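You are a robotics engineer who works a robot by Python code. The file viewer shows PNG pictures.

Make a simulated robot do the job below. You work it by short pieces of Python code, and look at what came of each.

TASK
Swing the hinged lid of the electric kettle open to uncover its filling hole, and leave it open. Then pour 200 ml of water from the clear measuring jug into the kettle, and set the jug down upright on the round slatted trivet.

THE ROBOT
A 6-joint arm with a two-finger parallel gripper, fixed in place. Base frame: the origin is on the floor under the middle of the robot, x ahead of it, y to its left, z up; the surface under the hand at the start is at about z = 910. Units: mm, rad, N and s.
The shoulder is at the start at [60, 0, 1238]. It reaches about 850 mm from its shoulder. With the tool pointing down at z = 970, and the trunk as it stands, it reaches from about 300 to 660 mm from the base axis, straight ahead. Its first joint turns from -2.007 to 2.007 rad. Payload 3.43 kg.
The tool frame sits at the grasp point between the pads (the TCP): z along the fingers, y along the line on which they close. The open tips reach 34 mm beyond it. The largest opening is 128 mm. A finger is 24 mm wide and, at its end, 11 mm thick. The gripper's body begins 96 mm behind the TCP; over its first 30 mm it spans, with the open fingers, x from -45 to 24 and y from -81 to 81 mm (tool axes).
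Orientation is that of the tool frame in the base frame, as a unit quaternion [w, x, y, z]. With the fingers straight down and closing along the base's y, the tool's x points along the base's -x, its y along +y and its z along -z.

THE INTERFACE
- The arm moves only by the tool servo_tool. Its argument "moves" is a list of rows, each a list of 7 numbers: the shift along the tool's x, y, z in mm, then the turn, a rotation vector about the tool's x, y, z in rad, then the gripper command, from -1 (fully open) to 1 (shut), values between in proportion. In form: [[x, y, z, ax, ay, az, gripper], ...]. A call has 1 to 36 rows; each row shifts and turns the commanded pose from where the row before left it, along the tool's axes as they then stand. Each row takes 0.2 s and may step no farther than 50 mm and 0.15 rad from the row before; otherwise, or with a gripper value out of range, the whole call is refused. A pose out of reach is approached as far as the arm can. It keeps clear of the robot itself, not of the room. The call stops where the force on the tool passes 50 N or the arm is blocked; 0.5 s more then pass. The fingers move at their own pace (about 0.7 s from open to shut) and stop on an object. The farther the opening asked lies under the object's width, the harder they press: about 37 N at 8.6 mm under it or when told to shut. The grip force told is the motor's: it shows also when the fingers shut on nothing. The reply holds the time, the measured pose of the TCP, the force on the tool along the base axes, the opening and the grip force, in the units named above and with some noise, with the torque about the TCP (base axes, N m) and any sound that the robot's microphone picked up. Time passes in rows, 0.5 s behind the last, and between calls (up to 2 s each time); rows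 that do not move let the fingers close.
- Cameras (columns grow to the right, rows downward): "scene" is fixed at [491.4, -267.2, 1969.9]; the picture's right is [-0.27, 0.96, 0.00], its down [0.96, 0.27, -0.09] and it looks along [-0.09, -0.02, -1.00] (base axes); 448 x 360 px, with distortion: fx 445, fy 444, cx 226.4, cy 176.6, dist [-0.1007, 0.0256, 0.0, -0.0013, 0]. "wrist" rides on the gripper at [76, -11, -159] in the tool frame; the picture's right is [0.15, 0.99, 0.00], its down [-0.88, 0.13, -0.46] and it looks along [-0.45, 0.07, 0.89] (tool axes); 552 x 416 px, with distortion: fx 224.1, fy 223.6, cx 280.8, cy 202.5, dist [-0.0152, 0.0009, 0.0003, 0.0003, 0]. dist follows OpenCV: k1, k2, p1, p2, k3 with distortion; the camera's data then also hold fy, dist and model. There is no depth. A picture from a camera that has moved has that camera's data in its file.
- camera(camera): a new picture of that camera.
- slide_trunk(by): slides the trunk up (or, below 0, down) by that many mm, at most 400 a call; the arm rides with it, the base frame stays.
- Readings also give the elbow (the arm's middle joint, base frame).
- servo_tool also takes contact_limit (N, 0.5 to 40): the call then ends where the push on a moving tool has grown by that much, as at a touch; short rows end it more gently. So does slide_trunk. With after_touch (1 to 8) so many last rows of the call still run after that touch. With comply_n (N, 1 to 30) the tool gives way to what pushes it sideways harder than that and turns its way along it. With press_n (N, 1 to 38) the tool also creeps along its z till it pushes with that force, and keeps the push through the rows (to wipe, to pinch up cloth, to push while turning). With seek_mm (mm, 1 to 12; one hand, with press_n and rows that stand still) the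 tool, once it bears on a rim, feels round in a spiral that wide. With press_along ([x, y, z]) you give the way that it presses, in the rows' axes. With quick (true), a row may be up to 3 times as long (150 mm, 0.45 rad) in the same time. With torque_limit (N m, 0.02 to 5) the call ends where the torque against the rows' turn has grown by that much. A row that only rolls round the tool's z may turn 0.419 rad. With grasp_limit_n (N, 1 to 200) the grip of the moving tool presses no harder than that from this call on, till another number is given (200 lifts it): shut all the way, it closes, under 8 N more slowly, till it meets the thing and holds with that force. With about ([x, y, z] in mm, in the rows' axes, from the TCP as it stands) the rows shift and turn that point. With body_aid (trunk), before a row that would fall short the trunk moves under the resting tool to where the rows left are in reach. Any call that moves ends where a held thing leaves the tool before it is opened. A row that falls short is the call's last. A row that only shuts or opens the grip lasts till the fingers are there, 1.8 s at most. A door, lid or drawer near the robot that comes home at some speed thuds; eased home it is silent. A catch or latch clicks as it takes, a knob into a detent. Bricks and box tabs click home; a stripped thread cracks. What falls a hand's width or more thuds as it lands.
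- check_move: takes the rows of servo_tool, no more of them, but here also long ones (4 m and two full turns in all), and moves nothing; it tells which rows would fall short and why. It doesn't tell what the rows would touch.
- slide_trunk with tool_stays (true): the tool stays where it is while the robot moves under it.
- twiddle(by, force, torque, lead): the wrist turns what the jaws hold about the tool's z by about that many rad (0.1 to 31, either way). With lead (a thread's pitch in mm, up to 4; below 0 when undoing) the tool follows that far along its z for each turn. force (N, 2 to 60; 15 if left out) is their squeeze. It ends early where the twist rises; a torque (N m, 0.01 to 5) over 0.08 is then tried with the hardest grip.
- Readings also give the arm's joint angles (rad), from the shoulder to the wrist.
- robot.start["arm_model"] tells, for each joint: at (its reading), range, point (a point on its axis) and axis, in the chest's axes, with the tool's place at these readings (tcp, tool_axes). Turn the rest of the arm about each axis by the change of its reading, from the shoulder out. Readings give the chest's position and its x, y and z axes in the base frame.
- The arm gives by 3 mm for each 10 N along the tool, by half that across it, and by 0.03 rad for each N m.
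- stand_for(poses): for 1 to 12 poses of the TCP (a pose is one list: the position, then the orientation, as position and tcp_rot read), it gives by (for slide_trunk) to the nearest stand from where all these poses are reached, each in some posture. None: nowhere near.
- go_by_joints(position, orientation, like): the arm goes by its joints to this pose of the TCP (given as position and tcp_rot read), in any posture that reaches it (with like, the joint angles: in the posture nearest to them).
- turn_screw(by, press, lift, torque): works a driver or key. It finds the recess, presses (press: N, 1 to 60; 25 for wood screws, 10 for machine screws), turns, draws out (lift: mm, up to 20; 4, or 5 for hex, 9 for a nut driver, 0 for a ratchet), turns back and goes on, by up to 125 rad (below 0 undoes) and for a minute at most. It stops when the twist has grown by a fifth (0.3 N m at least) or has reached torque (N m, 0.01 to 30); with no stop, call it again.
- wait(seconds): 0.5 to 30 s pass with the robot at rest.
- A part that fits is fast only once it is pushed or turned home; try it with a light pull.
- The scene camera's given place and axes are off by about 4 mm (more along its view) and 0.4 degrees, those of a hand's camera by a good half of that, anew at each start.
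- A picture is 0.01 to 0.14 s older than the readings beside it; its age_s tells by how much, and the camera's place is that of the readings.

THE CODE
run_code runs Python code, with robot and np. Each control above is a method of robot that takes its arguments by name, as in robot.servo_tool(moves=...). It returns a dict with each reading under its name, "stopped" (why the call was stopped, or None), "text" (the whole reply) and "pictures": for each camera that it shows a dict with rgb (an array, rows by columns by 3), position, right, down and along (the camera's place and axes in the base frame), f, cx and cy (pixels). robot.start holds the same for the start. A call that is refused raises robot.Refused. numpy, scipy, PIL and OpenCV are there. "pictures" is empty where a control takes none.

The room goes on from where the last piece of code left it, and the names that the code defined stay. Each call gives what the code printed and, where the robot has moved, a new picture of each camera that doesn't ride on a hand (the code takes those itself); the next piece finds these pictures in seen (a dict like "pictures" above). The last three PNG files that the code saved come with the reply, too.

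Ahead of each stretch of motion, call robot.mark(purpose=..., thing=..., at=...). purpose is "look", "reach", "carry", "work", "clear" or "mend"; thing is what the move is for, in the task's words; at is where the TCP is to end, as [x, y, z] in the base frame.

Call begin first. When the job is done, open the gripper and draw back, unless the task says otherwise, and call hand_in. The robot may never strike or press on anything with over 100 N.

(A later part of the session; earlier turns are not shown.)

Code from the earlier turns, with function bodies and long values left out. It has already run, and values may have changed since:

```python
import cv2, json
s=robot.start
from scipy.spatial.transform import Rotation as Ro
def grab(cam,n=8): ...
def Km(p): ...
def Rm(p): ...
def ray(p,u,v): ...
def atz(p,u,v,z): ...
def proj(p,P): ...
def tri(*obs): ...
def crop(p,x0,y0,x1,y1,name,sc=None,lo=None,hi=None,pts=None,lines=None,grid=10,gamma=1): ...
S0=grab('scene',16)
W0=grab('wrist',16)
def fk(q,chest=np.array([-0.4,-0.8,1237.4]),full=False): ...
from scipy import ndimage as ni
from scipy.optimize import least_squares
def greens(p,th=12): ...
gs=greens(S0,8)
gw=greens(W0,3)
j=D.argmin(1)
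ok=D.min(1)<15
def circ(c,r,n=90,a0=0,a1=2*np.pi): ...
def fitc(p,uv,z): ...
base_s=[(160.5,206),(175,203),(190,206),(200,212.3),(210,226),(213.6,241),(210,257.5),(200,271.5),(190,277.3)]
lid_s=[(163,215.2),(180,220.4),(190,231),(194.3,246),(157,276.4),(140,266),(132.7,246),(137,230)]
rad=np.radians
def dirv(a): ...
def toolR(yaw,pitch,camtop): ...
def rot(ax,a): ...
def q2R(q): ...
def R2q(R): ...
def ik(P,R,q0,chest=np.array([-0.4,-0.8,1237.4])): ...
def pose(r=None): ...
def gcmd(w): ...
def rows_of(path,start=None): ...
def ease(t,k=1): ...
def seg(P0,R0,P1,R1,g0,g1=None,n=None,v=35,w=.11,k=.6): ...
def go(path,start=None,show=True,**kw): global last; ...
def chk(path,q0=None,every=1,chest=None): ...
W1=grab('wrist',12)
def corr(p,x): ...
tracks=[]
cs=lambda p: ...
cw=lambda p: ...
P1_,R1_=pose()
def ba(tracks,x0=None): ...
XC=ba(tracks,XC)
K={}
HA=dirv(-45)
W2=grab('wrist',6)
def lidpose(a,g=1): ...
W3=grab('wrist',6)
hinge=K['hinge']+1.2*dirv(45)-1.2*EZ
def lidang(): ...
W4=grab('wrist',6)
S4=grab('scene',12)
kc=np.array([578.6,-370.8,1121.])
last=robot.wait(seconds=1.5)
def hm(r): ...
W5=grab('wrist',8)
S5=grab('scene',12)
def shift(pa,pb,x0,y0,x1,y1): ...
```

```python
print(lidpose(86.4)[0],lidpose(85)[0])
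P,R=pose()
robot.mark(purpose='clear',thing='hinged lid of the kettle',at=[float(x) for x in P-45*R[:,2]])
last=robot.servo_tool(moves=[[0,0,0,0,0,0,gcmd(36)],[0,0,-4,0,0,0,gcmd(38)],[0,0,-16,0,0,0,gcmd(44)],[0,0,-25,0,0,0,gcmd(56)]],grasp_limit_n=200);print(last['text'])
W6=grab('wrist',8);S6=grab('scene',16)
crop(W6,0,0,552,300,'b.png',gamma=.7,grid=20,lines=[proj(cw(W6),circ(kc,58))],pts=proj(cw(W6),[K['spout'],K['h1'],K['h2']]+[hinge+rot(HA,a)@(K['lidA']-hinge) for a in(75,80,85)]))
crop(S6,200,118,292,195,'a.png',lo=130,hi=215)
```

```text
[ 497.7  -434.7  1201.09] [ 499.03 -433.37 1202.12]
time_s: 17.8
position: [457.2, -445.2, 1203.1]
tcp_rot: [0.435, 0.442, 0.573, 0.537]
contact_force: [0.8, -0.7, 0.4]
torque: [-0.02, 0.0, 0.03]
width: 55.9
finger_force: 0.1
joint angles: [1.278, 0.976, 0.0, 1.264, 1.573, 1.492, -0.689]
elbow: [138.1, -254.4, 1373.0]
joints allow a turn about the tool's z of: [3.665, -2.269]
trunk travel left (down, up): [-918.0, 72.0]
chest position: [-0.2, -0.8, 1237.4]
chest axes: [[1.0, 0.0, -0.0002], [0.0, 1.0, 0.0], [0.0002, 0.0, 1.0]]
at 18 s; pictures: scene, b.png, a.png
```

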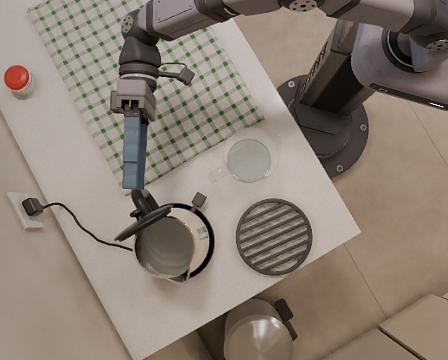

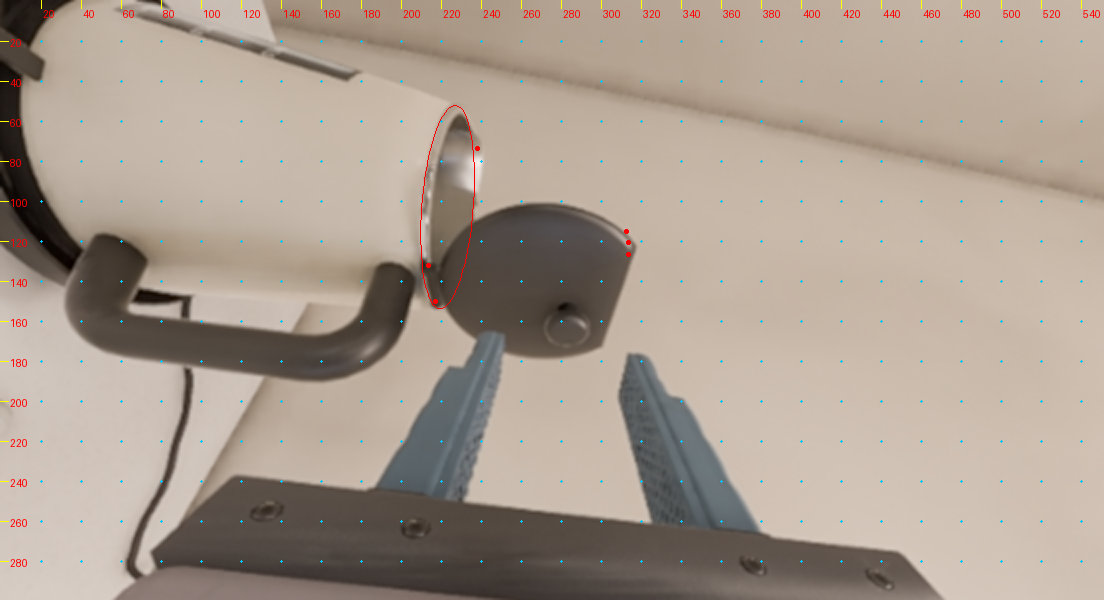

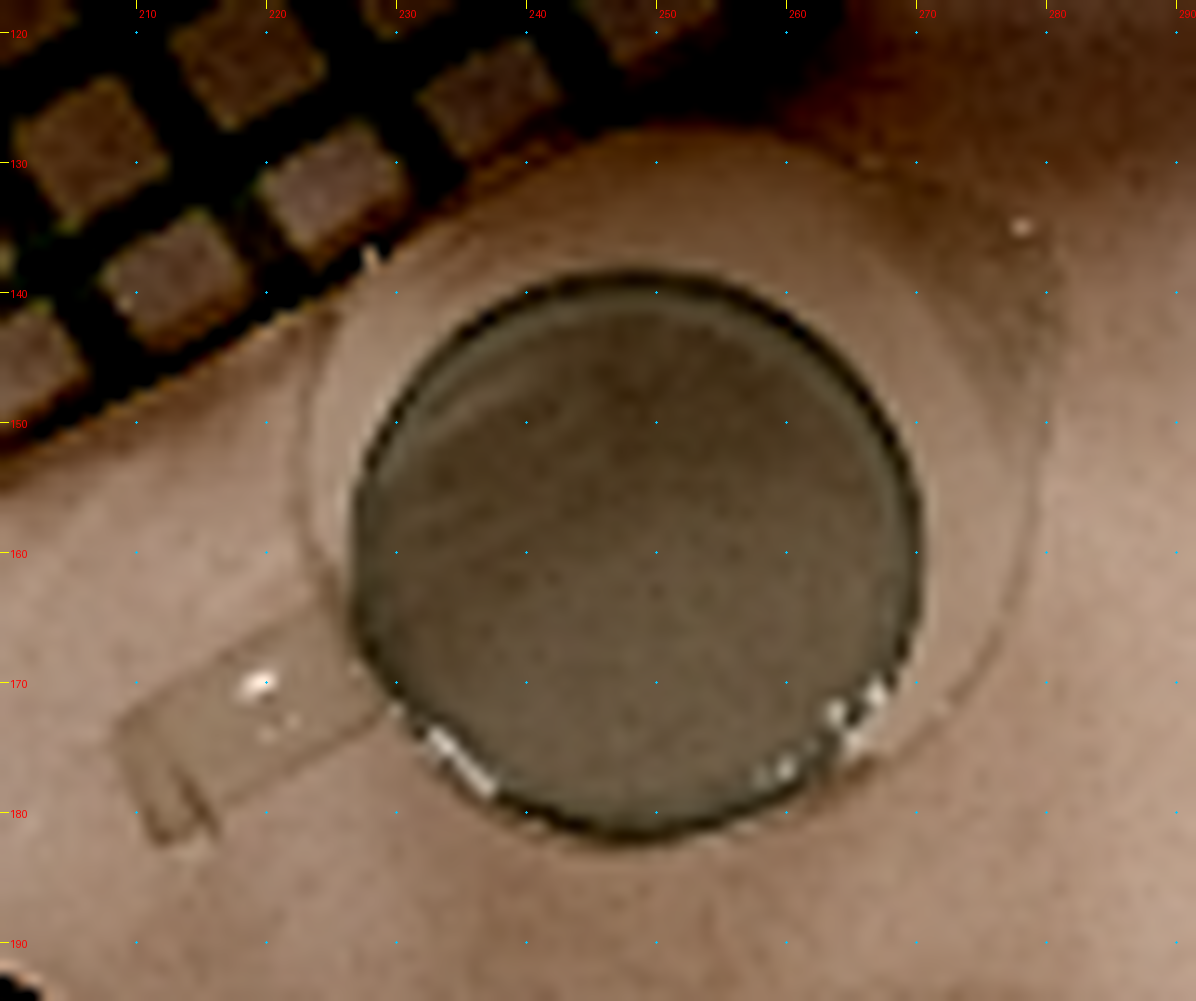

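```python
def fit3(obs,z0):
    def f(x):
        res=[]
        for p,uv in obs:
            P=np.array([atz(p,u,v,x[2]) for u,v in uv])[:,:2];res+=list(np.linalg.norm(P-x[:2],axis=1)-x[3])
        return res
    P=np.array([atz(obs[0][0],u,v,z0) for u,v in obs[0][1]]).mean(0)
    r=least_squares(f,[*P,50]);return r.x,np.abs(r.fun).max()
rim_s=[(222.2,154),(224.5,142.5),(224,162),(279.4,155),(277,166),(272.5,172.5),(265,178),(235,131.5),(255,126)]
rim_w=[(210.6,120),(212,131),(215,138),(222,145.5),(230,150.3),(239,151.8),(248,149.8),(256,144.5),(261,135),(232,98),(224,99.5),(212,111)]
wat_s=[(248.5,138),(226.5,160),(270.6,160),(248.5,182.6),(233,144.3),(264,144.3)]
wat_w=[(223.6,118),(226,128.5),(231.5,135.5),(243,139.8),(253,137.3),(259,130.5),(227,107)]
print('rim',fit3([(cs(S0),rim_s),(cw(W0),rim_w)],1040))
print('water',fit3([(cs(S0),wat_s),(cw(W0),wat_w)],950))
print('handle',tri((cs(S0),207.7,174),(cw(W0),206,145)),tri((cs(S0),211.8,182.8),(cw(W0),212.5,151)))
for z in(1000,1030,1050): print(z,atz(cs(S0),280.3,137.5,z),atz(cs(S0),209.8,177.5,z),atz(cs(S0),222,164.7,z),atz(cs(S0),228,172.7,z))
tv_s=[(235.6,237),(312,237),(274,197.8),(274,275.3)]
tv_w=[(244.7,172),(301.5,175),(272,146.6),(275,200.7)]
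print('triv',fit3([(cs(S0),tv_s),(cw(W0),tv_w)],920))
```

```text
rim (array([ 354.44, -255.66, 1056.94,   59.11]), np.float64(1.8189453573108452))
water (array([ 355.06, -256.6 ,  958.07,   50.9 ]), np.float64(1.1905899892012286))
handle (array([ 416.37, -332.96, 1028.15]), [array([0., 0.]), array([-0., -0.])]) (array([ 431.86, -319.65, 1018.36]), [array([0.2, 0.2]), array([-0.2, -0.1])])
1000 [ 293.81 -201.87 1000.  ] [ 420.27 -328.54 1000.  ] [ 386.05 -310.22 1000.  ] [ 399.65 -292.9  1000.  ]
1030 [ 299.96 -203.86 1030.  ] [ 422.51 -326.61 1030.  ] [ 389.34 -308.86 1030.  ] [ 402.53 -292.07 1030.  ]
1050 [ 304.06 -205.19 1050.  ] [ 424.   -325.33 1050.  ] [ 391.54 -307.95 1050.  ] [ 404.44 -291.52 1050.  ]
triv (array([ 508.69, -153.07,  924.89,   89.8 ]), np.float64(1.170226568322093))
at 18 s; pictures: none, as the robot has not moved
```

```python
def slerp(A,B,t): return A@Ro.from_rotvec(Ro.from_matrix(A.T@B).as_rotvec()*t).as_matrix()
def bez(Ps,Rs,t):
    Ps=[np.array(p,float) for p in Ps];Rs=list(Rs)
    while len(Ps)>1: Ps=[a+(b-a)*t for a,b in zip(Ps,Ps[1:])]
    while len(Rs)>1: Rs=[slerp(a,b,t) for a,b in zip(Rs,Rs[1:])]
    return Ps[0],Rs[0]
def timed(fn,g0,g1=None,v=40,w=.135,ramp=2):
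    g1=g0 if g1 is None else g1
    ts=np.linspace(0,1,300);pp=[fn(t) for t in ts]
    c=np.r_[0,np.cumsum([max(np.linalg.norm(b[0]-a[0])/v,Ro.from_matrix(a[1].T@b[1]).magnitude()/w,1e-9) for a,b in zip(pp,pp[1:])])]
    n=1
    while True:
        i=np.arange(n);sp=np.minimum(1,np.minimum(i+1,n-i)/(ramp+1))
        if sp.sum()>=c[-1]:break
        n+=1
    u=np.cumsum(sp)/sp.sum()
    return [(*fn(np.interp(x*c[-1],c,ts)),g0+(g1-g0)*x) for x in u]
def handpts(w):
    pts=[]
    for z in np.linspace(34,-96,14):
        th=11 if z>12 else 17+(12-z)*.09
        for x in(-12,12):
            for y in(w/2,w/2+th): pts+=[[x,y,z],[x,-y,z]]
    for z in(-96,-126,-180):
        for x in(-45,-10,24 if z>-130 else 40):
            for y in np.linspace(-81,81,7): pts.append([x,y,z])
    for x in(60,100):
        for y in(-35,15):
            for z in(-145,-190):pts.append([x,y,z])
    for a in range(0,360,45):
        for z in(-210,-250,-295):pts.append([48*np.cos(rad(a)),48*np.sin(rad(a)),z])
    return np.array(pts)
def dcyl(X,c,r,z0,z1):
    dr=np.linalg.norm(X[:,:2]-np.array(c)[:2],axis=1)-r;dz=np.maximum(z0-X[:,2],X[:,2]-z1)
    return np.where((dr>0)&(dz>0),np.hypot(dr,dz),np.maximum(dr,dz))
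JC=np.array([354.7,-256,912.]);TV=np.array([508.7,-153,925.])
def clear(X):
    L=(X-hinge)@rot(HA,82)+hinge
    return dict(kettle=min(dcyl(X,kc,62,900,1123).min(),dcyl(X,kc,72,900,1070).min(),dcyl(X,kc,88,900,1000).min(),dcyl(X,kc+62*dirv(45),21,1070,1122).min()),
      lid=dcyl(L,kc,60,1115,1156).min(),khandle=min(dcyl(X,kc-d*dirv(45),14,960,1120).min() for d in(70,85,100,115)),
      switch=dcyl(X,[468,-343],22,900,965).min(),jug=min(dcyl(X,JC,72,900,1057).min(),dcyl(X,JC+85*dirv(-45),16,940,1050).min()),triv=dcyl(X,TV,90,900,926).min(),table=X[:,2].min()-912)
def pathclear(path,more=None):
    out={}
    for i,(p,r,g) in enumerate(path):
        X=handpts((1-g)*64 if more is None else 107)
        if more is not None:X=np.r_[X,more]
        for k,v in clear(X@r.T+p).items():
            if k not in out or v<out[k][0]: out[k]=(round(float(v)),i)
    print(out)
Rj=toolR(-135,20,True);Pj=np.array([*JC[:2],985.])
P,R=pose();Ppre=Pj-Rj[:,2]*125
Rmid=toolR(165,95,True)
path=timed(lambda t:bez([P,[400,-390,1200],[420,-190,1200],Ppre],[R,Rmid,Rj],t),gcmd(56),-1)
print(len(path));chk(path,every=2);pathclear(path)
print(robot.check_move(moves=rows_of(path))['text'])
```

```text
27
0 [ 455. -443. 1203.] [ 1.28  0.97  0.    1.25  1.53  1.49 -0.69] 0.0 0.52
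2 [ 445. -430. 1202.] [ 1.27  0.91  0.    1.21  1.34  1.47 -0.68] 0.0 0.53
4 [ 436. -411. 1201.] [ 1.24  0.83  0.    1.17  1.11  1.46 -0.67] 0.0 0.54
6 [ 429. -388. 1199.] [ 1.18  0.75  0.    1.17  0.89  1.45 -0.67] 0.0 0.56
8 [ 424. -362. 1196.] [ 1.09  0.68  0.    1.19  0.67  1.44 -0.65] 0.0 0.57
10 [ 421. -334. 1191.] [ 0.96  0.61  0.    1.22  0.44  1.42 -0.62] 0.0 0.58
12 [ 419. -305. 1183.] [ 0.82  0.57  0.    1.25  0.23  1.42 -0.58] 0.0 0.58
14 [ 420. -277. 1171.] [ 0.67  0.57  0.    1.28  0.02  1.45 -0.52] 0.0 0.56
16 [ 421. -250. 1157.] [ 0.51  0.61  0.    1.29 -0.17  1.49 -0.47] 0.0 0.52
18 [ 424. -225. 1137.] [ 0.36  0.69  0.    1.28 -0.33  1.56 -0.44] 0.0 0.45
20 [ 427. -203. 1113.] [ 0.23  0.82  0.    1.24 -0.47  1.63 -0.44] 0.0 0.37
22 [ 431. -187. 1084.] [ 0.13  0.98  0.    1.18 -0.59  1.72 -0.47] 0.0 0.29
24 [ 436. -176. 1048.] [ 0.04  1.17  0.    1.08 -0.71  1.8  -0.54] 0.0 0.21
26 [ 438. -173. 1028.] [ 0.01  1.28  0.    1.01 -0.77  1.84 -0.59] 0.0 0.17
{'kettle': (61, 0), 'lid': (8, 4), 'khandle': (38, 2), 'switch': (85, 26), 'jug': (16, 23), 'triv': (79, 26), 'table': (93, 26)}
every row is in reach
at 18 s; pictures: scene
```

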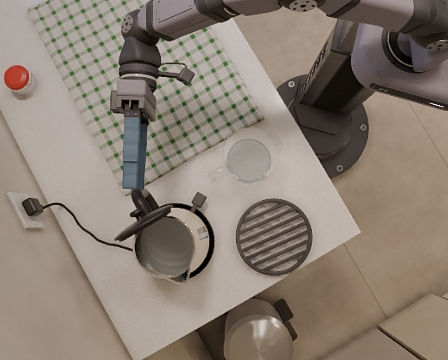

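```python
path=timed(lambda t:bez([P,[350,-410,1215],[445,-165,1195],Ppre],[R,Rmid,Rj],t),gcmd(56),-1)
print(len(path));chk(path,every=4);pathclear(path)
c=robot.check_move(moves=rows_of(path))['text'];print(c)
if c.startswith('every'):
    robot.mark(purpose='reach',thing='clear measuring jug',at=[float(x) for x in Pj])
    go(path)
    W7=grab('wrist',24);S7=grab('scene',12)
    crop(W7,0,0,552,416,'a.png',sc=2,grid=50)
    crop(W7,190,70,390,240,'b.png',lo=100,hi=230)
```

```text
27
0 [ 453. -444. 1204.] [ 1.28  0.97  0.    1.25  1.53  1.49 -0.69] 0.0 0.52
4 [ 421. -416. 1206.] [ 1.27  0.83  0.    1.17  1.09  1.49 -0.67] 0.0 0.51
8 [ 407. -366. 1202.] [ 1.12  0.66  0.    1.2   0.66  1.46 -0.68] 0.0 0.55
12 [ 408. -305. 1187.] [ 0.84  0.54  0.    1.29  0.23  1.42 -0.59] 0.0 0.59
16 [ 419. -244. 1158.] [ 0.5   0.59  0.    1.31 -0.16  1.49 -0.46] 0.0 0.52
20 [ 432. -196. 1113.] [ 0.22  0.83  0.    1.23 -0.46  1.65 -0.43] 0.0 0.36
24 [ 438. -173. 1047.] [ 0.04  1.18  0.    1.06 -0.7   1.81 -0.54] 0.0 0.2
26 [ 438. -173. 1028.] [ 0.01  1.28  0.    1.01 -0.77  1.84 -0.59] 0.0 0.17
{'kettle': (63, 0), 'lid': (22, 0), 'khandle': (41, 1), 'switch': (85, 26), 'jug': (20, 23), 'triv': (79, 26), 'table': (93, 26)}
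every row is in reach
time_s: 23.7
position: [439.0, -172.7, 1028.9]
tcp_rot: [-0.531, -0.311, 0.757, -0.219]
contact_force: [0.2, 0.0, -0.4]
torque: [0.0, -0.01, -0.01]
width: 128.0
finger_force: 0.1
joint angles: [0.012, 1.285, 0.0, 1.007, -0.77, 1.843, -0.59]
elbow: [354.8, -4.1, 1287.1]
joints allow a turn about the tool's z of: [3.491, -2.269]
trunk travel left (down, up): [-918.0, 72.0]
chest position: [-0.2, -0.8, 1237.4]
chest axes: [[1.0, 0.0, -0.0002], [0.0, 1.0, 0.0], [0.0002, 0.0, 1.0]]
at 24 s; pictures: scene, a.png, b.png
```

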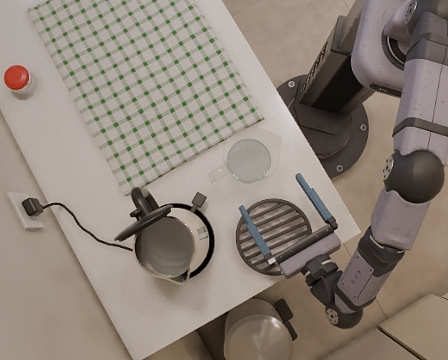

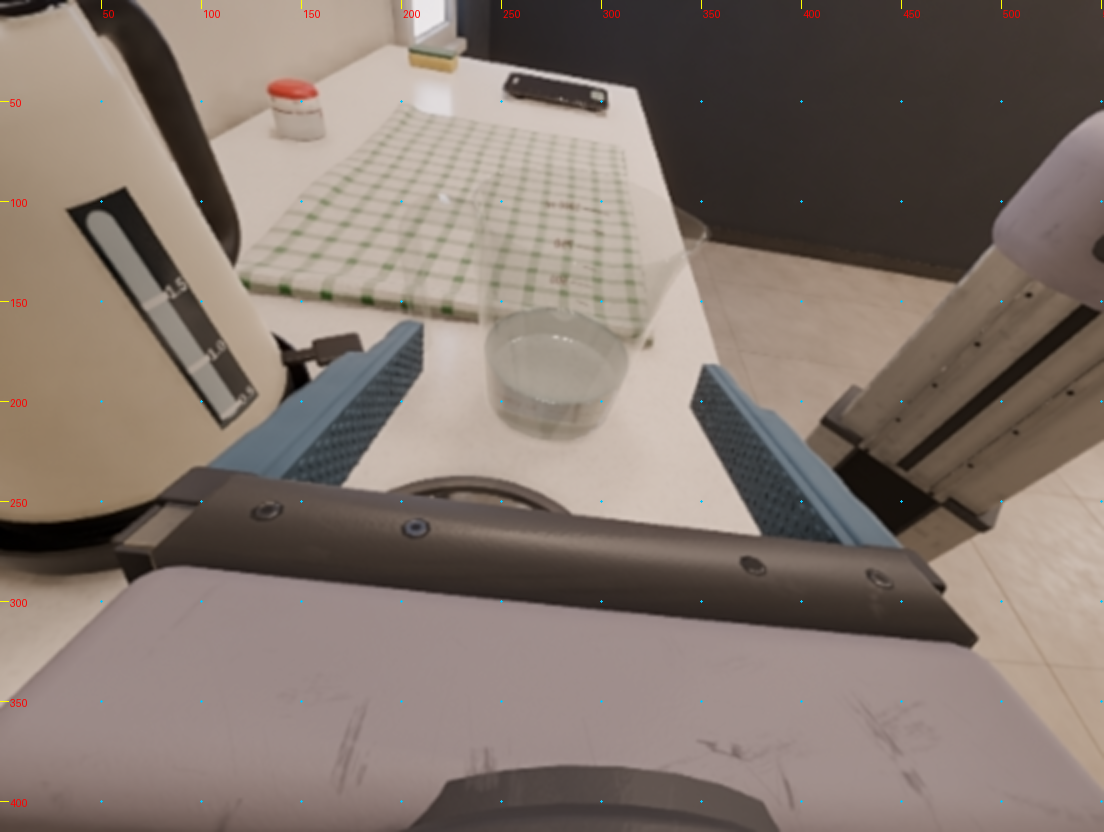

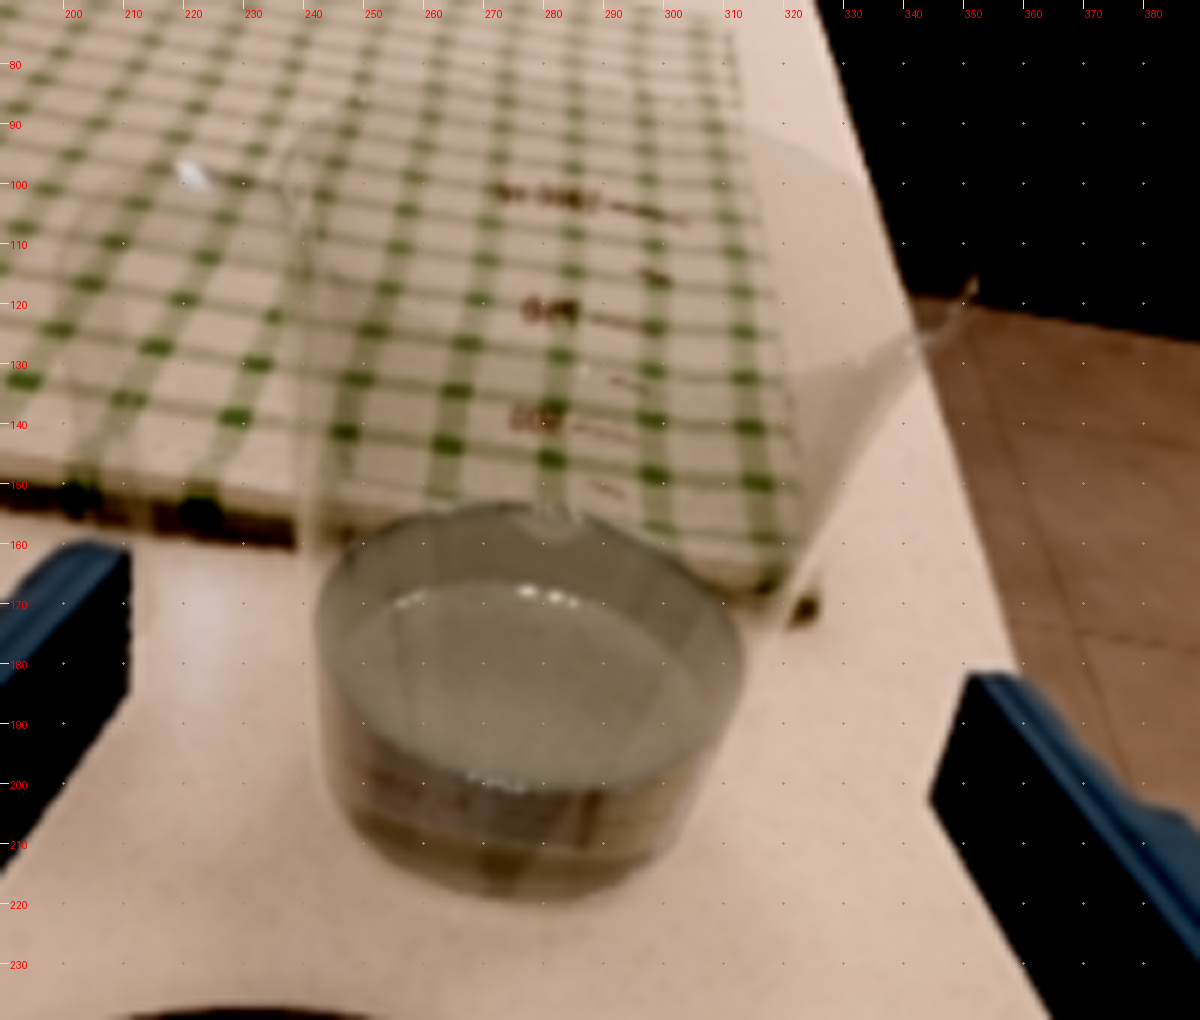

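```python
W7=grab('wrist',60)
def decloth(p,box):
    x0,y0,x1,y1=box;im=p['rgbf'];A=im[y0:y1,x0:x1].reshape(-1,3)
    ft=lambda a:np.stack([a[...,1]-a[...,0],a[...,1]-a[...,2],(a[...,1]-a[...,0])**2,(a[...,1]-a[...,2])**2,np.ones(a.shape[:-1])],-1)
    c=np.linalg.lstsq(ft(A),A[:,1],rcond=None)[0]
    g=im[...,1]-ft(im)@c+128
    return dict(p,rgbf=np.repeat(ni.gaussian_filter(g,.7)[...,None],3,2))
crop(decloth(W7,(150,105,198,140)),185,70,365,230,'a.png',lo=113,hi=143)
wat_7=[(241.8,171),(245,163),(253,156.5),(271,152.8),(290,156.5),(305,165.5),(313.6,180),(310,190.5),(300,198.5),(283,201.8),(265,198.5),(250,189.5),(243.5,180)]
print(fit3([(cs(S0),wat_s),(cw(W0),wat_w),(cw(W7),wat_7)],950))
print(fit3([(cs(S0),wat_s),(cw(W7),wat_7)],950))
bot_7=[(243.5,197),(247,206),(254,213),(265,218),(278,220.3),(290,218),(299,212)]
for z in(908,912,916):print(z,fitc(cw(W7),bot_7,z))
print('spout',tri((cs(S0),280.3,137.5),(cw(W7),353.5,116)))
print('cloth corner',tri((cs(S0),263.5,118.5),(cw(W7),326,173),(cw(W0),252,76)))
crop(W7,185,80,265,180,'b.png',lo=150,hi=215)
crop(W7,290,80,370,200,'c.png',gamma=.8)
```

```text
(array([ 353.77, -255.65,  953.35,   51.18]), np.float64(3.1053059988961422))
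(array([ 353.11, -255.1 ,  953.08,   50.78]), np.float64(2.4461755030935706))
908 (array([ 351.32, -255.68,   47.04]), np.float64(0.4680071597015427))
912 (array([ 354.26, -253.05,   46.28]), np.float64(0.46045596662491306))
916 (array([ 357.19, -250.43,   45.52]), np.float64(0.4529047728633273))
spout (array([ 304.11, -204.59, 1052.5 ]), [array([ 0.4, -0.1]), array([-0.8, -0.1])])
cloth corner (array([ 242.81, -245.46,  914.45]), [array([0.5, 0.6]), array([-1.6, -0.8]), array([ 0.6, -0.8])])
at 24 s; pictures: a.png, b.png, c.png
```

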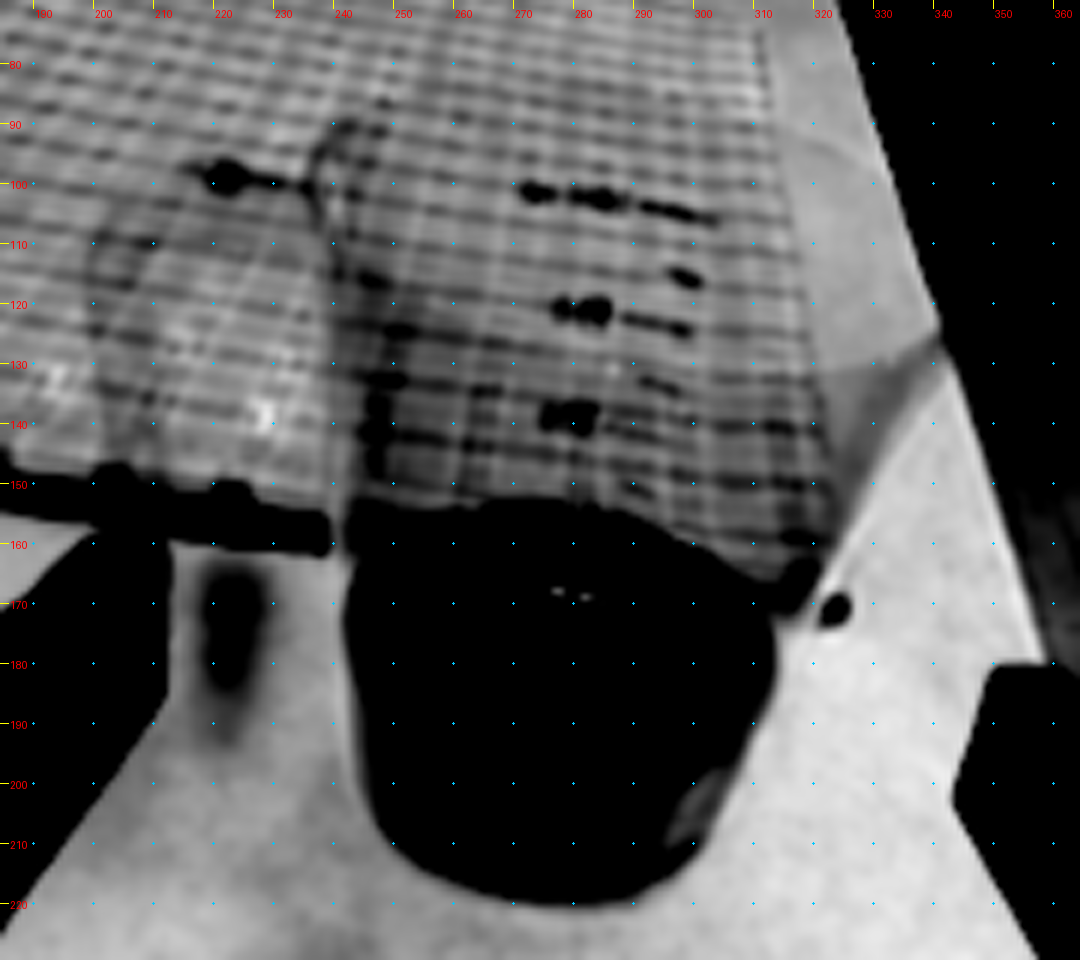

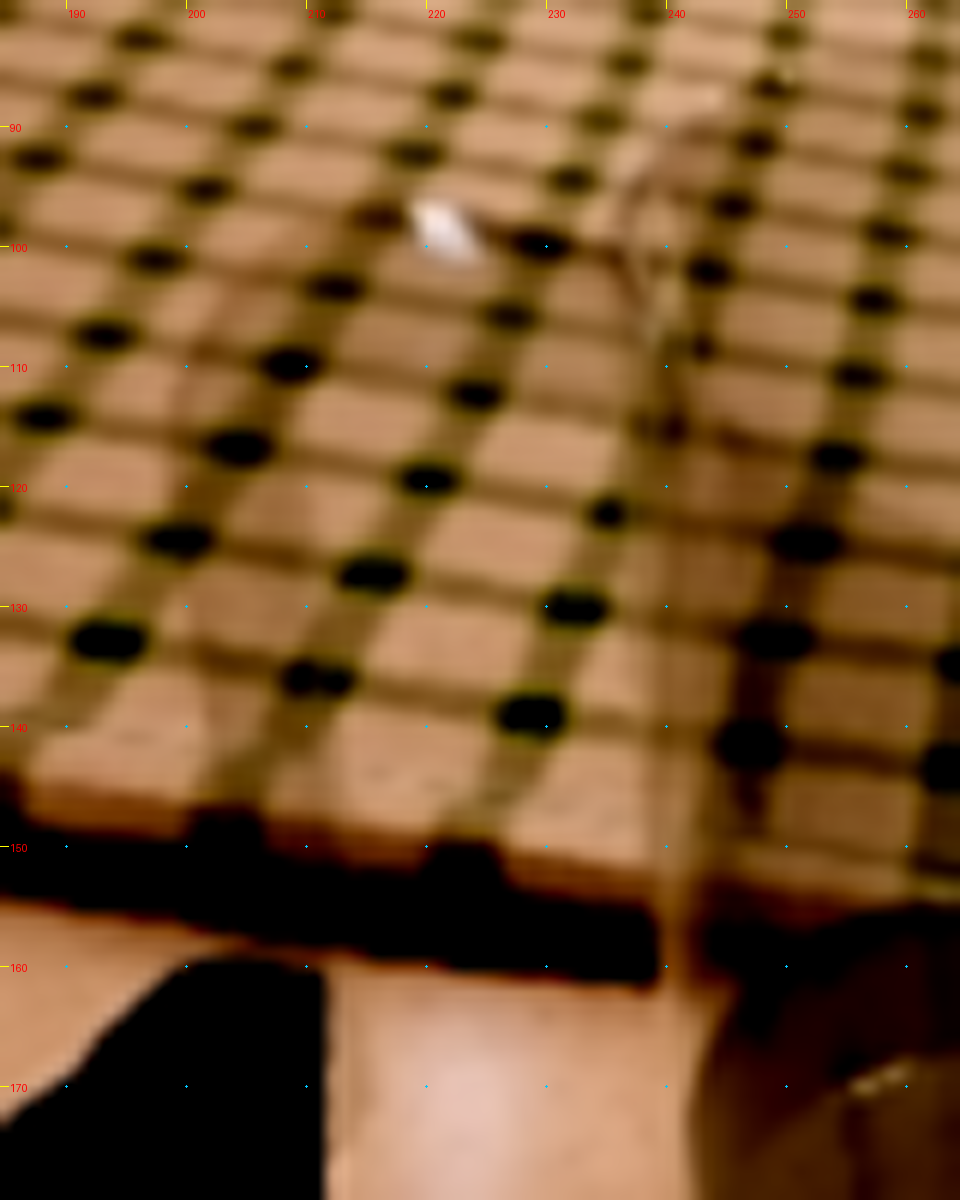

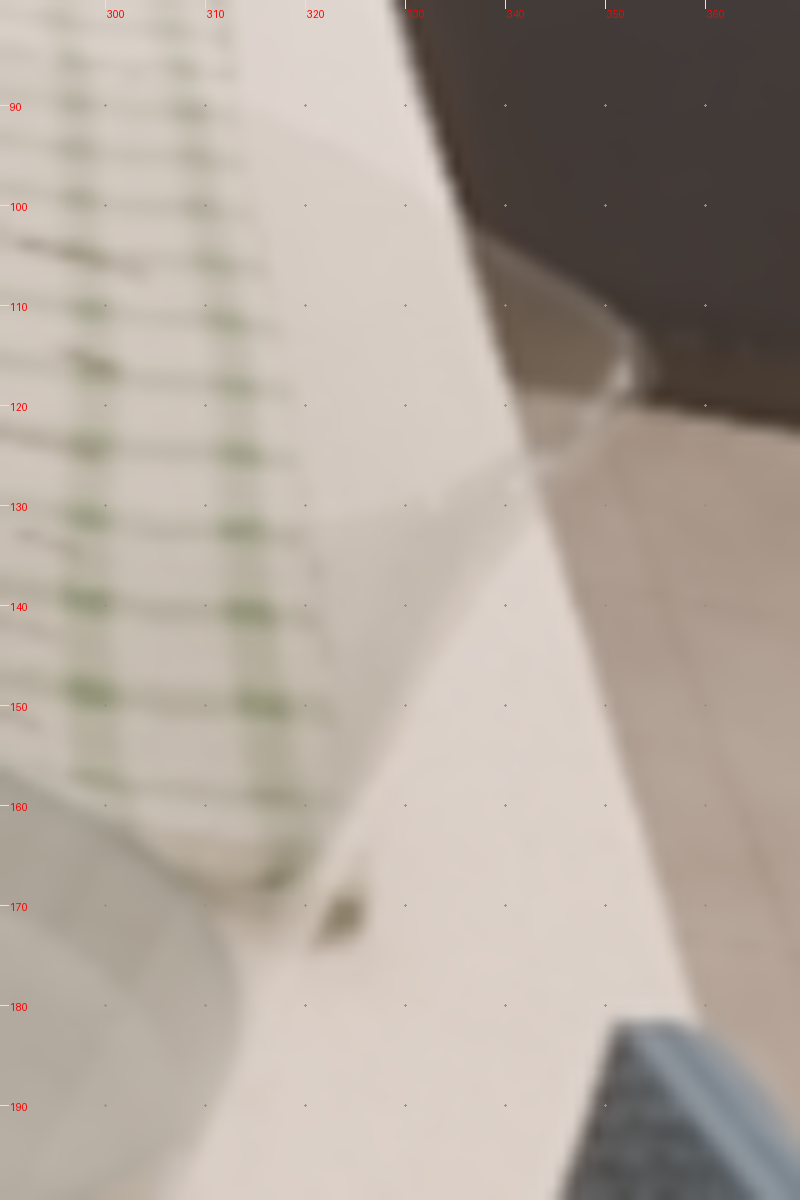

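```python
P7,R7=pose()
print('tip mid',proj(cw(W7),[P7+R7@np.array([x,y,34.]) for y in(-64,64) for x in(10,-10)]))
print('water from W7 only',[fitc(cw(W7),wat_7,z) for z in(950,953,956)])
JC=np.array([353.3,-254.2,911.]);SD=dirv(135)
def onplane(p,u,v,O,n):
    d=ray(p,u,v);o=np.array(p['position']);return o+d*((O-o)@n)/(d@n)
def prof(u,v,off=0):
    X=onplane(cw(W7),u,v,JC+off*dirv(45),dirv(45))-JC;return np.array([X@SD,X[2]])
for n,uv in dict(spout=(355,116.5),s1=(343,131),s2=(337,139.5),s3=(331.5,148),s4=(325,160),s5=(320,169),s6=(313.6,182),s7=(305,201),l1=(235.8,99),l2=(238.3,130),l3=(239.5,155),l4=(241.8,172),l5=(243.5,197),ho1=(199,115),ho2=(202,141),hi1=(210.5,122),hi2=(212.7,145),hi3=(213.7,163),ht=(222,97)).items(): print(n,prof(*uv))
# marks on far wall
def rw(h): return 47+ (59-47)*h/143
for n,uv in {1000:(297,104.7),875:(298,115.5),750:(292,123.3),625:(294,133.5),500:(290,141.5),375:(290.5,151)}.items():
    p=cw(W7);d=ray(p,*uv);ts=np.linspace(330,450,2000);X=p['position']+ts[:,None]*d-JC
    i=np.abs(np.hypot(X[:,0],X[:,1])-rw(X[:,2])).argmin();print(n,X[i])
crop(W7,185,70,365,230,'a.png',lo=100,hi=230,lines=[proj(cw(W7),circ(JC+[0,0,h],rw(h))) for h in(0,42,143)])
```

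```text
tip mid [[208.98 161.35]
 [208.75 182.02]
 [348.49 182.16]
 [342.48 201.13]]
water from W7 only [(array([ 349.78, -257.08,   51.47]), np.float64(1.208939348929654)), (array([ 352.46, -254.69,   50.72]), np.float64(1.1913258794751798)), (array([ 355.13, -252.29,   49.97]), np.float64(1.1737124099175986))]
spout [ 72.7  141.14]
s1 [ 65.77 122.08]
s2 [ 62.56 110.17]
s3 [59.75 97.58]
s4 [57.05 78.63]
s5 [54.68 63.14]
s6 [52.07 38.81]
s7 [48.83 -2.04]
l1 [-58.47 138.59]
l2 [-55.52 102.29]
l3 [-53.71  66.5 ]
l4 [-50.21  38.29]
l5 [-46.69 -11.81]
ho1 [-100.36  113.61]
ho2 [-100.68   79.38]
hi1 [-87.88 107.1 ]
hi2 [-87.68  75.8 ]
hi3 [-88.5   47.09]
ht [-73.18 138.34]
1000 [-52.46 -34.97 117.26]
875 [-51.12 -28.28 105.27]
750 [-45.2  -31.15  93.73]
625 [-47.26 -25.51  80.11]
500 [-44.65 -27.73  66.37]
375 [-45.51 -23.76  51.65]
at 24 s; pictures: a.png
```

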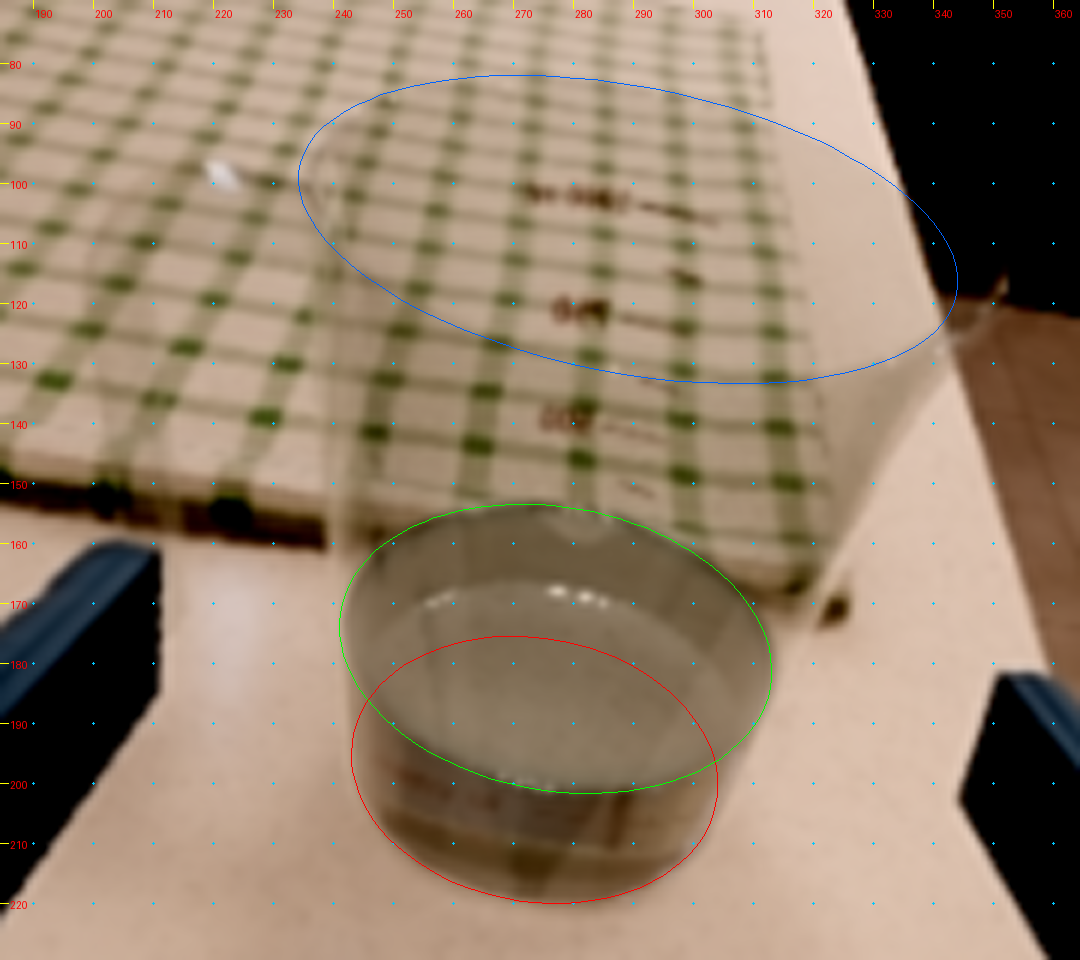

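```python
for p,(P,R) in((W1,(P1_,R1_)),(W7,(P7,R7))): print(R.T@(p['position']-P),(Rm(p)@R)[2]*100)
JC=np.array([353.2,-254.4,911.])
Pj=JC+[0,0,59.]
path=seg(*pose(),Pj,Rj,-1,n=8,k=.3)
chk(path,every=7)
robot.mark(purpose='reach',thing='clear measuring jug',at=[float(x) for x in Pj])
go(path,contact_limit=3.5)
W8=grab('wrist',24)
crop(W8,140,30,420,260,'a.png',lo=60,hi=230,grid=20,lines=[proj(cw(W8),circ(JC+[0,0,h],rw(h))) for h in(0,42,143)])
```

```text
[  75.3   -12.79 -159.7 ] [-44.92   6.54  89.1 ]
[  76.26  -10.88 -158.15] [-45.17   6.7   88.96]
0 [ 430. -181. 1023.] [ 0.03  1.27  0.    1.06 -0.77  1.81 -0.57] 0.0 0.2
7 [ 353. -254.  970.] [ 0.19  1.23  0.    1.41 -0.89  1.53 -0.41] 0.0 0.48
time_s: 29.3
position: [351.0, -255.8, 969.8]
tcp_rot: [-0.53, -0.314, 0.757, -0.221]
contact_force: [-0.1, 0.0, -0.9]
torque: [-0.02, -0.02, 0.0]
width: 128.0
finger_force: 0.0
joint angles: [0.188, 1.222, 0.0, 1.428, -0.894, 1.517, -0.401]
elbow: [344.5, -54.0, 1308.1]
joints allow a turn about the tool's z of: [3.316, -2.618]
trunk travel left (down, up): [-918.0, 72.0]
chest position: [-0.5, -0.9, 1237.4]
chest axes: [[1.0, 0.0, 0.0001], [0.0, 1.0, 0.0001], [-0.0001, -0.0001, 1.0]]
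at 29 s; pictures: scene, a.png
```

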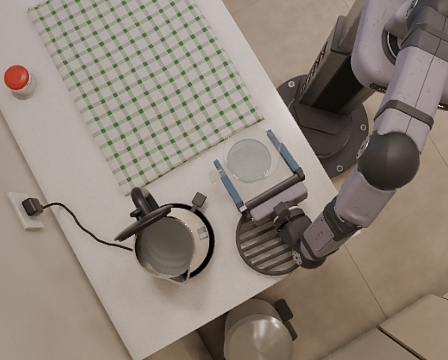

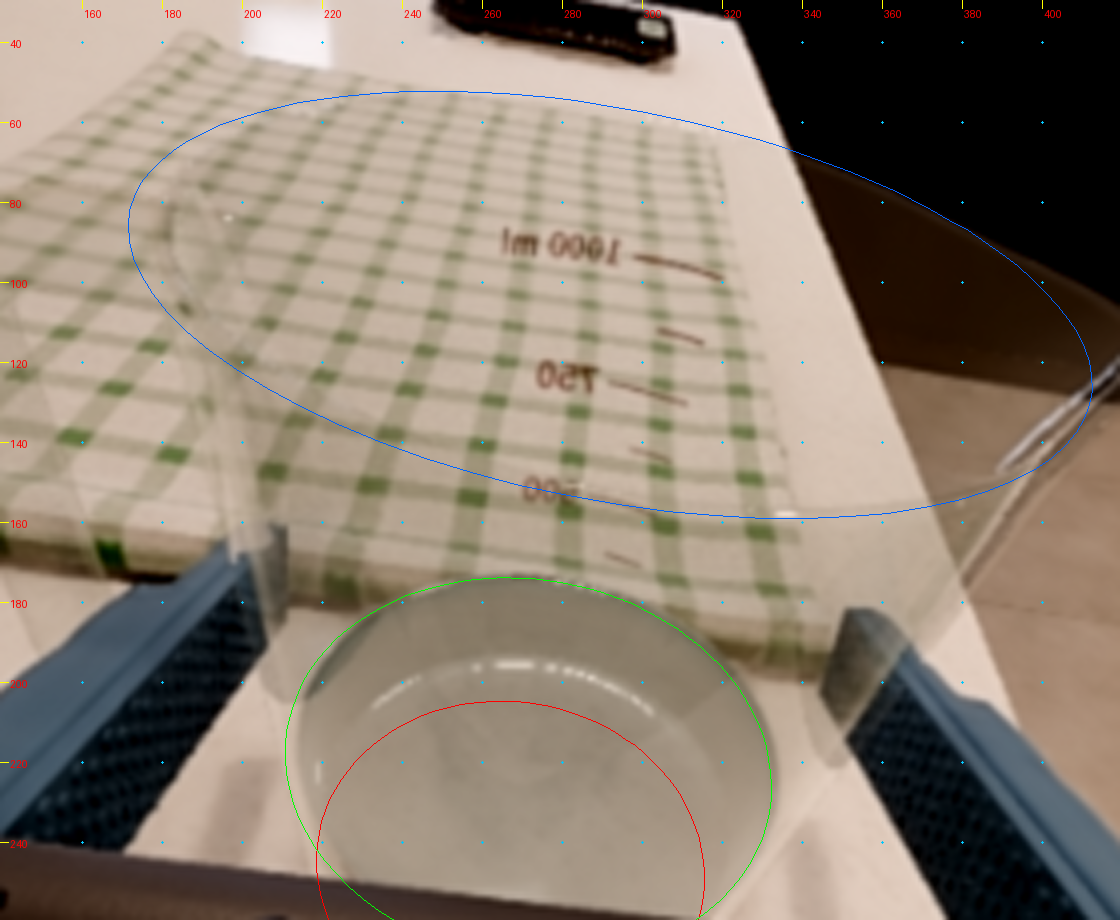

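```python
def orth(R): U,_,Vt=np.linalg.svd(R);return U@Vt
P0_,R0_=pose(s)
CT=R0_.T@(W0['position']-P0_);CR=orth(Rm(W0))@R0_
print(CT)
def wpose(p):
    R=orth(Rm(p)).T@CR;return p['position']-R@CT,R
for n,p in dict(W1=W1,W2=W2,W3=W3,W4=W4,W6=W6,W7=W7,W8=W8).items(): print(n,wpose(p)[0])
extra=[]
for p,hw,a,b in((W1,30,(248.3,176),(313.1,187.4)),(W7,64,(211.1,173.2),(347.8,192))):
    P,R=wpose(p);extra+=[(p,P+R@np.array([0,-hw,34.]),a,(.8,2)),(p,P+R@np.array([0,hw,34.]),b,(.8,2))]
g7=greens(W7,3);P7c=np.array([atz(cw(W7),*g,917) for g in g7]);Psc=np.array([atz(cs(S0),*g,917) for g in gs])
D7=np.linalg.norm(Psc[:,None]-P7c[None],axis=2);tr2=list(tracks[:-5:2])+tracks[-5:]
for i in range(len(gs)):
    if D7[i].min()<12: tr2.append(([('s',S0,*gs[i]),('w',W7,*g7[D7[i].argmin()])]+([('w',W0,*gw[j[i]])] if ok[i] else []),'cloth'))
print(len(tr2))
XC=ba(tr2,XC)
for e in extra: print(proj(cw(e[0]),e[1])[0]-e[2])
wat_8=[(213.5,214),(216.5,200),(228,185),(245,176.5),(266,173.2),(290,176.8),(312,188),(327,203.5),(334,222),(330,240)]
print('water',fit3([(cs(S0),wat_s),(cw(W7),wat_7),(cw(W8),wat_8)],950),fit3([(cw(W7),wat_7),(cw(W8),wat_8)],950))
print(fitc(cw(W8),wat_8,953))
for n,a,b in[('knob',(165,253.7),(279.8,173.5)),('hinge',(147.7,218.2),(217.5,149.5)),('spout',(183,283.5),(337,162))]: print(n,tri((cs(S0),*a),(cw(W1),*b)))
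print(fitc(cs(S0),lid_s,1124)); print('triv',fit3([(cs(S0),tv_s),(cw(W0),tv_w),(cw(W7),[(193,245),(210,239),(232,237.3),(255,240.5),(275,249.5),(285,256.5)])],920))
crop(W8,100,20,470,260,'a.png',gamma=.8,grid=20)
```

```text
[  75.9  -11.6 -159. ]
W1 [ 554.79 -328.35 1209.96]
W2 [ 580.   -351.47 1173.02]
W3 [ 536.89 -395.69 1211.76]
W4 [ 500.   -433.48 1205.38]
W6 [ 454.96 -445.44 1204.28]
W7 [ 437.99 -172.53 1028.65]
W8 [ 349.73 -254.59  969.74]
56
rms 0.21675762545775837 [-0.12  0.86  1.89] [ 0.02 -0.28  0.29] [-0.27 -0.5  -0.33] [-0.    0.14 -0.23] 911.558375141844
[0.35 1.65]
[-0.31 -0.66]
[ 0.15 -0.83]
[ 0.17 -0.25]
water (array([ 352.7 , -256.51,  952.18,   50.83]), np.float64(2.2454750744092564)) (array([ 351.54, -257.11,  951.15,   51.03]), np.float64(1.4171109640871293))
(array([ 352.42, -255.94,   50.23]), np.float64(0.7143180978279062))
knob (array([ 587.56, -362.13, 1148.31]), [array([-0. , -0.1]), array([0.1, 0. ])])
hinge (array([ 534.9 , -414.43, 1125.42]), [array([0. , 0.1]), array([-0.2, -0.1])])
spout (array([ 636.59, -316.84, 1117.66]), [array([0.3, 0.3]), array([-0.7,  0.1])])
(array([ 577.49, -371.94,   58.13]), np.float64(0.5281331641035578))
triv (array([ 507.77, -153.93,  923.88,   89.74]), np.float64(1.6779891265404387))
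at 29 s; pictures: a.png
```

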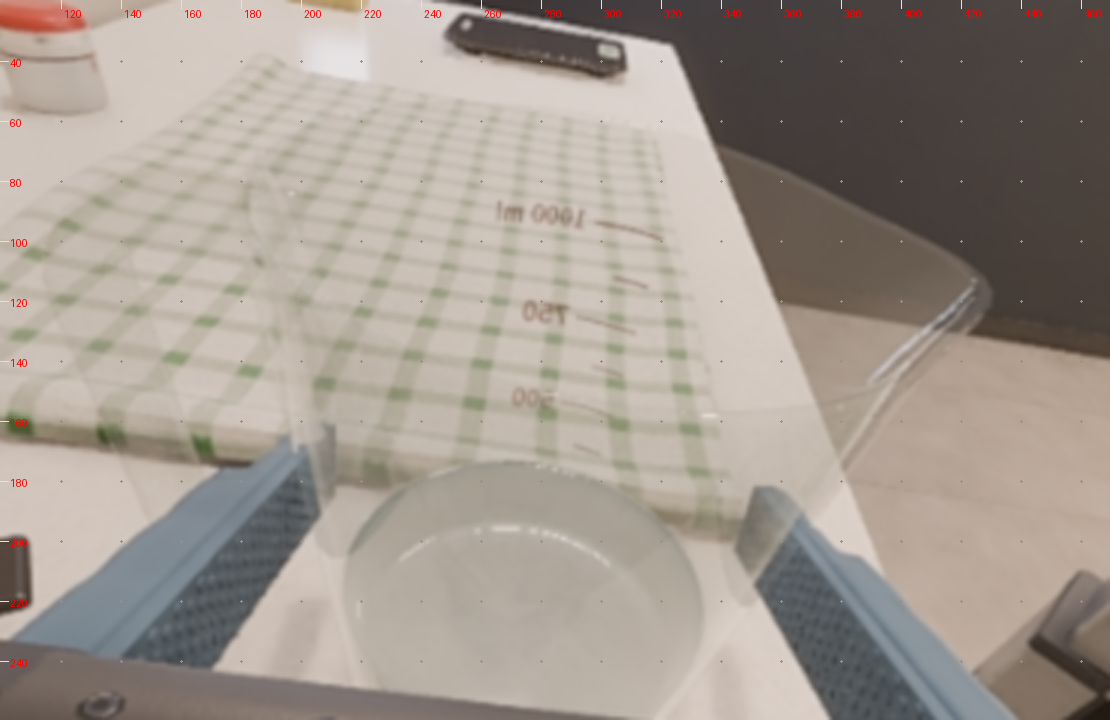

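```python
last=robot.servo_tool(moves=[[0,-2.5,0,0,0,0,1],[0,0,0,0,0,0,1],[0,0,0,0,0,0,1],[0,0,0,0,0,0,1]],grasp_limit_n=32);print(last['text'])
W9=grab('wrist',24);S9=grab('scene',12)
print(wpose(W9)[0])
crop(W9,100,20,470,260,'a.png',gamma=.8,grid=20)
crop(S9,195,110,320,230,'b.png',lo=40,hi=220)
```

```text
time_s: 30.2
position: [353.2, -256.2, 970.1]
tcp_rot: [-0.53, -0.314, 0.756, -0.221]
contact_force: [-0.4, -0.6, 0.9]
mean force: [-0.21, 0.81, 0.32]
torque: [-0.02, 0.05, 0.0]
width: 116.1
finger_force: 30.1
joint angles: [0.19, 1.227, 0.0, 1.414, -0.895, 1.522, -0.41]
elbow: [346.1, -54.3, 1304.4]
joints allow a turn about the tool's z of: [3.316, -2.443]
trunk travel left (down, up): [-918.0, 72.0]
chest position: [-0.4, -0.9, 1237.4]
chest axes: [[1.0, 0.0, 0.0], [0.0, 1.0, 0.0], [0.0, 0.0, 1.0]]
[ 353.13 -255.35  971.35]
at 30 s; pictures: scene, a.png, b.png
```

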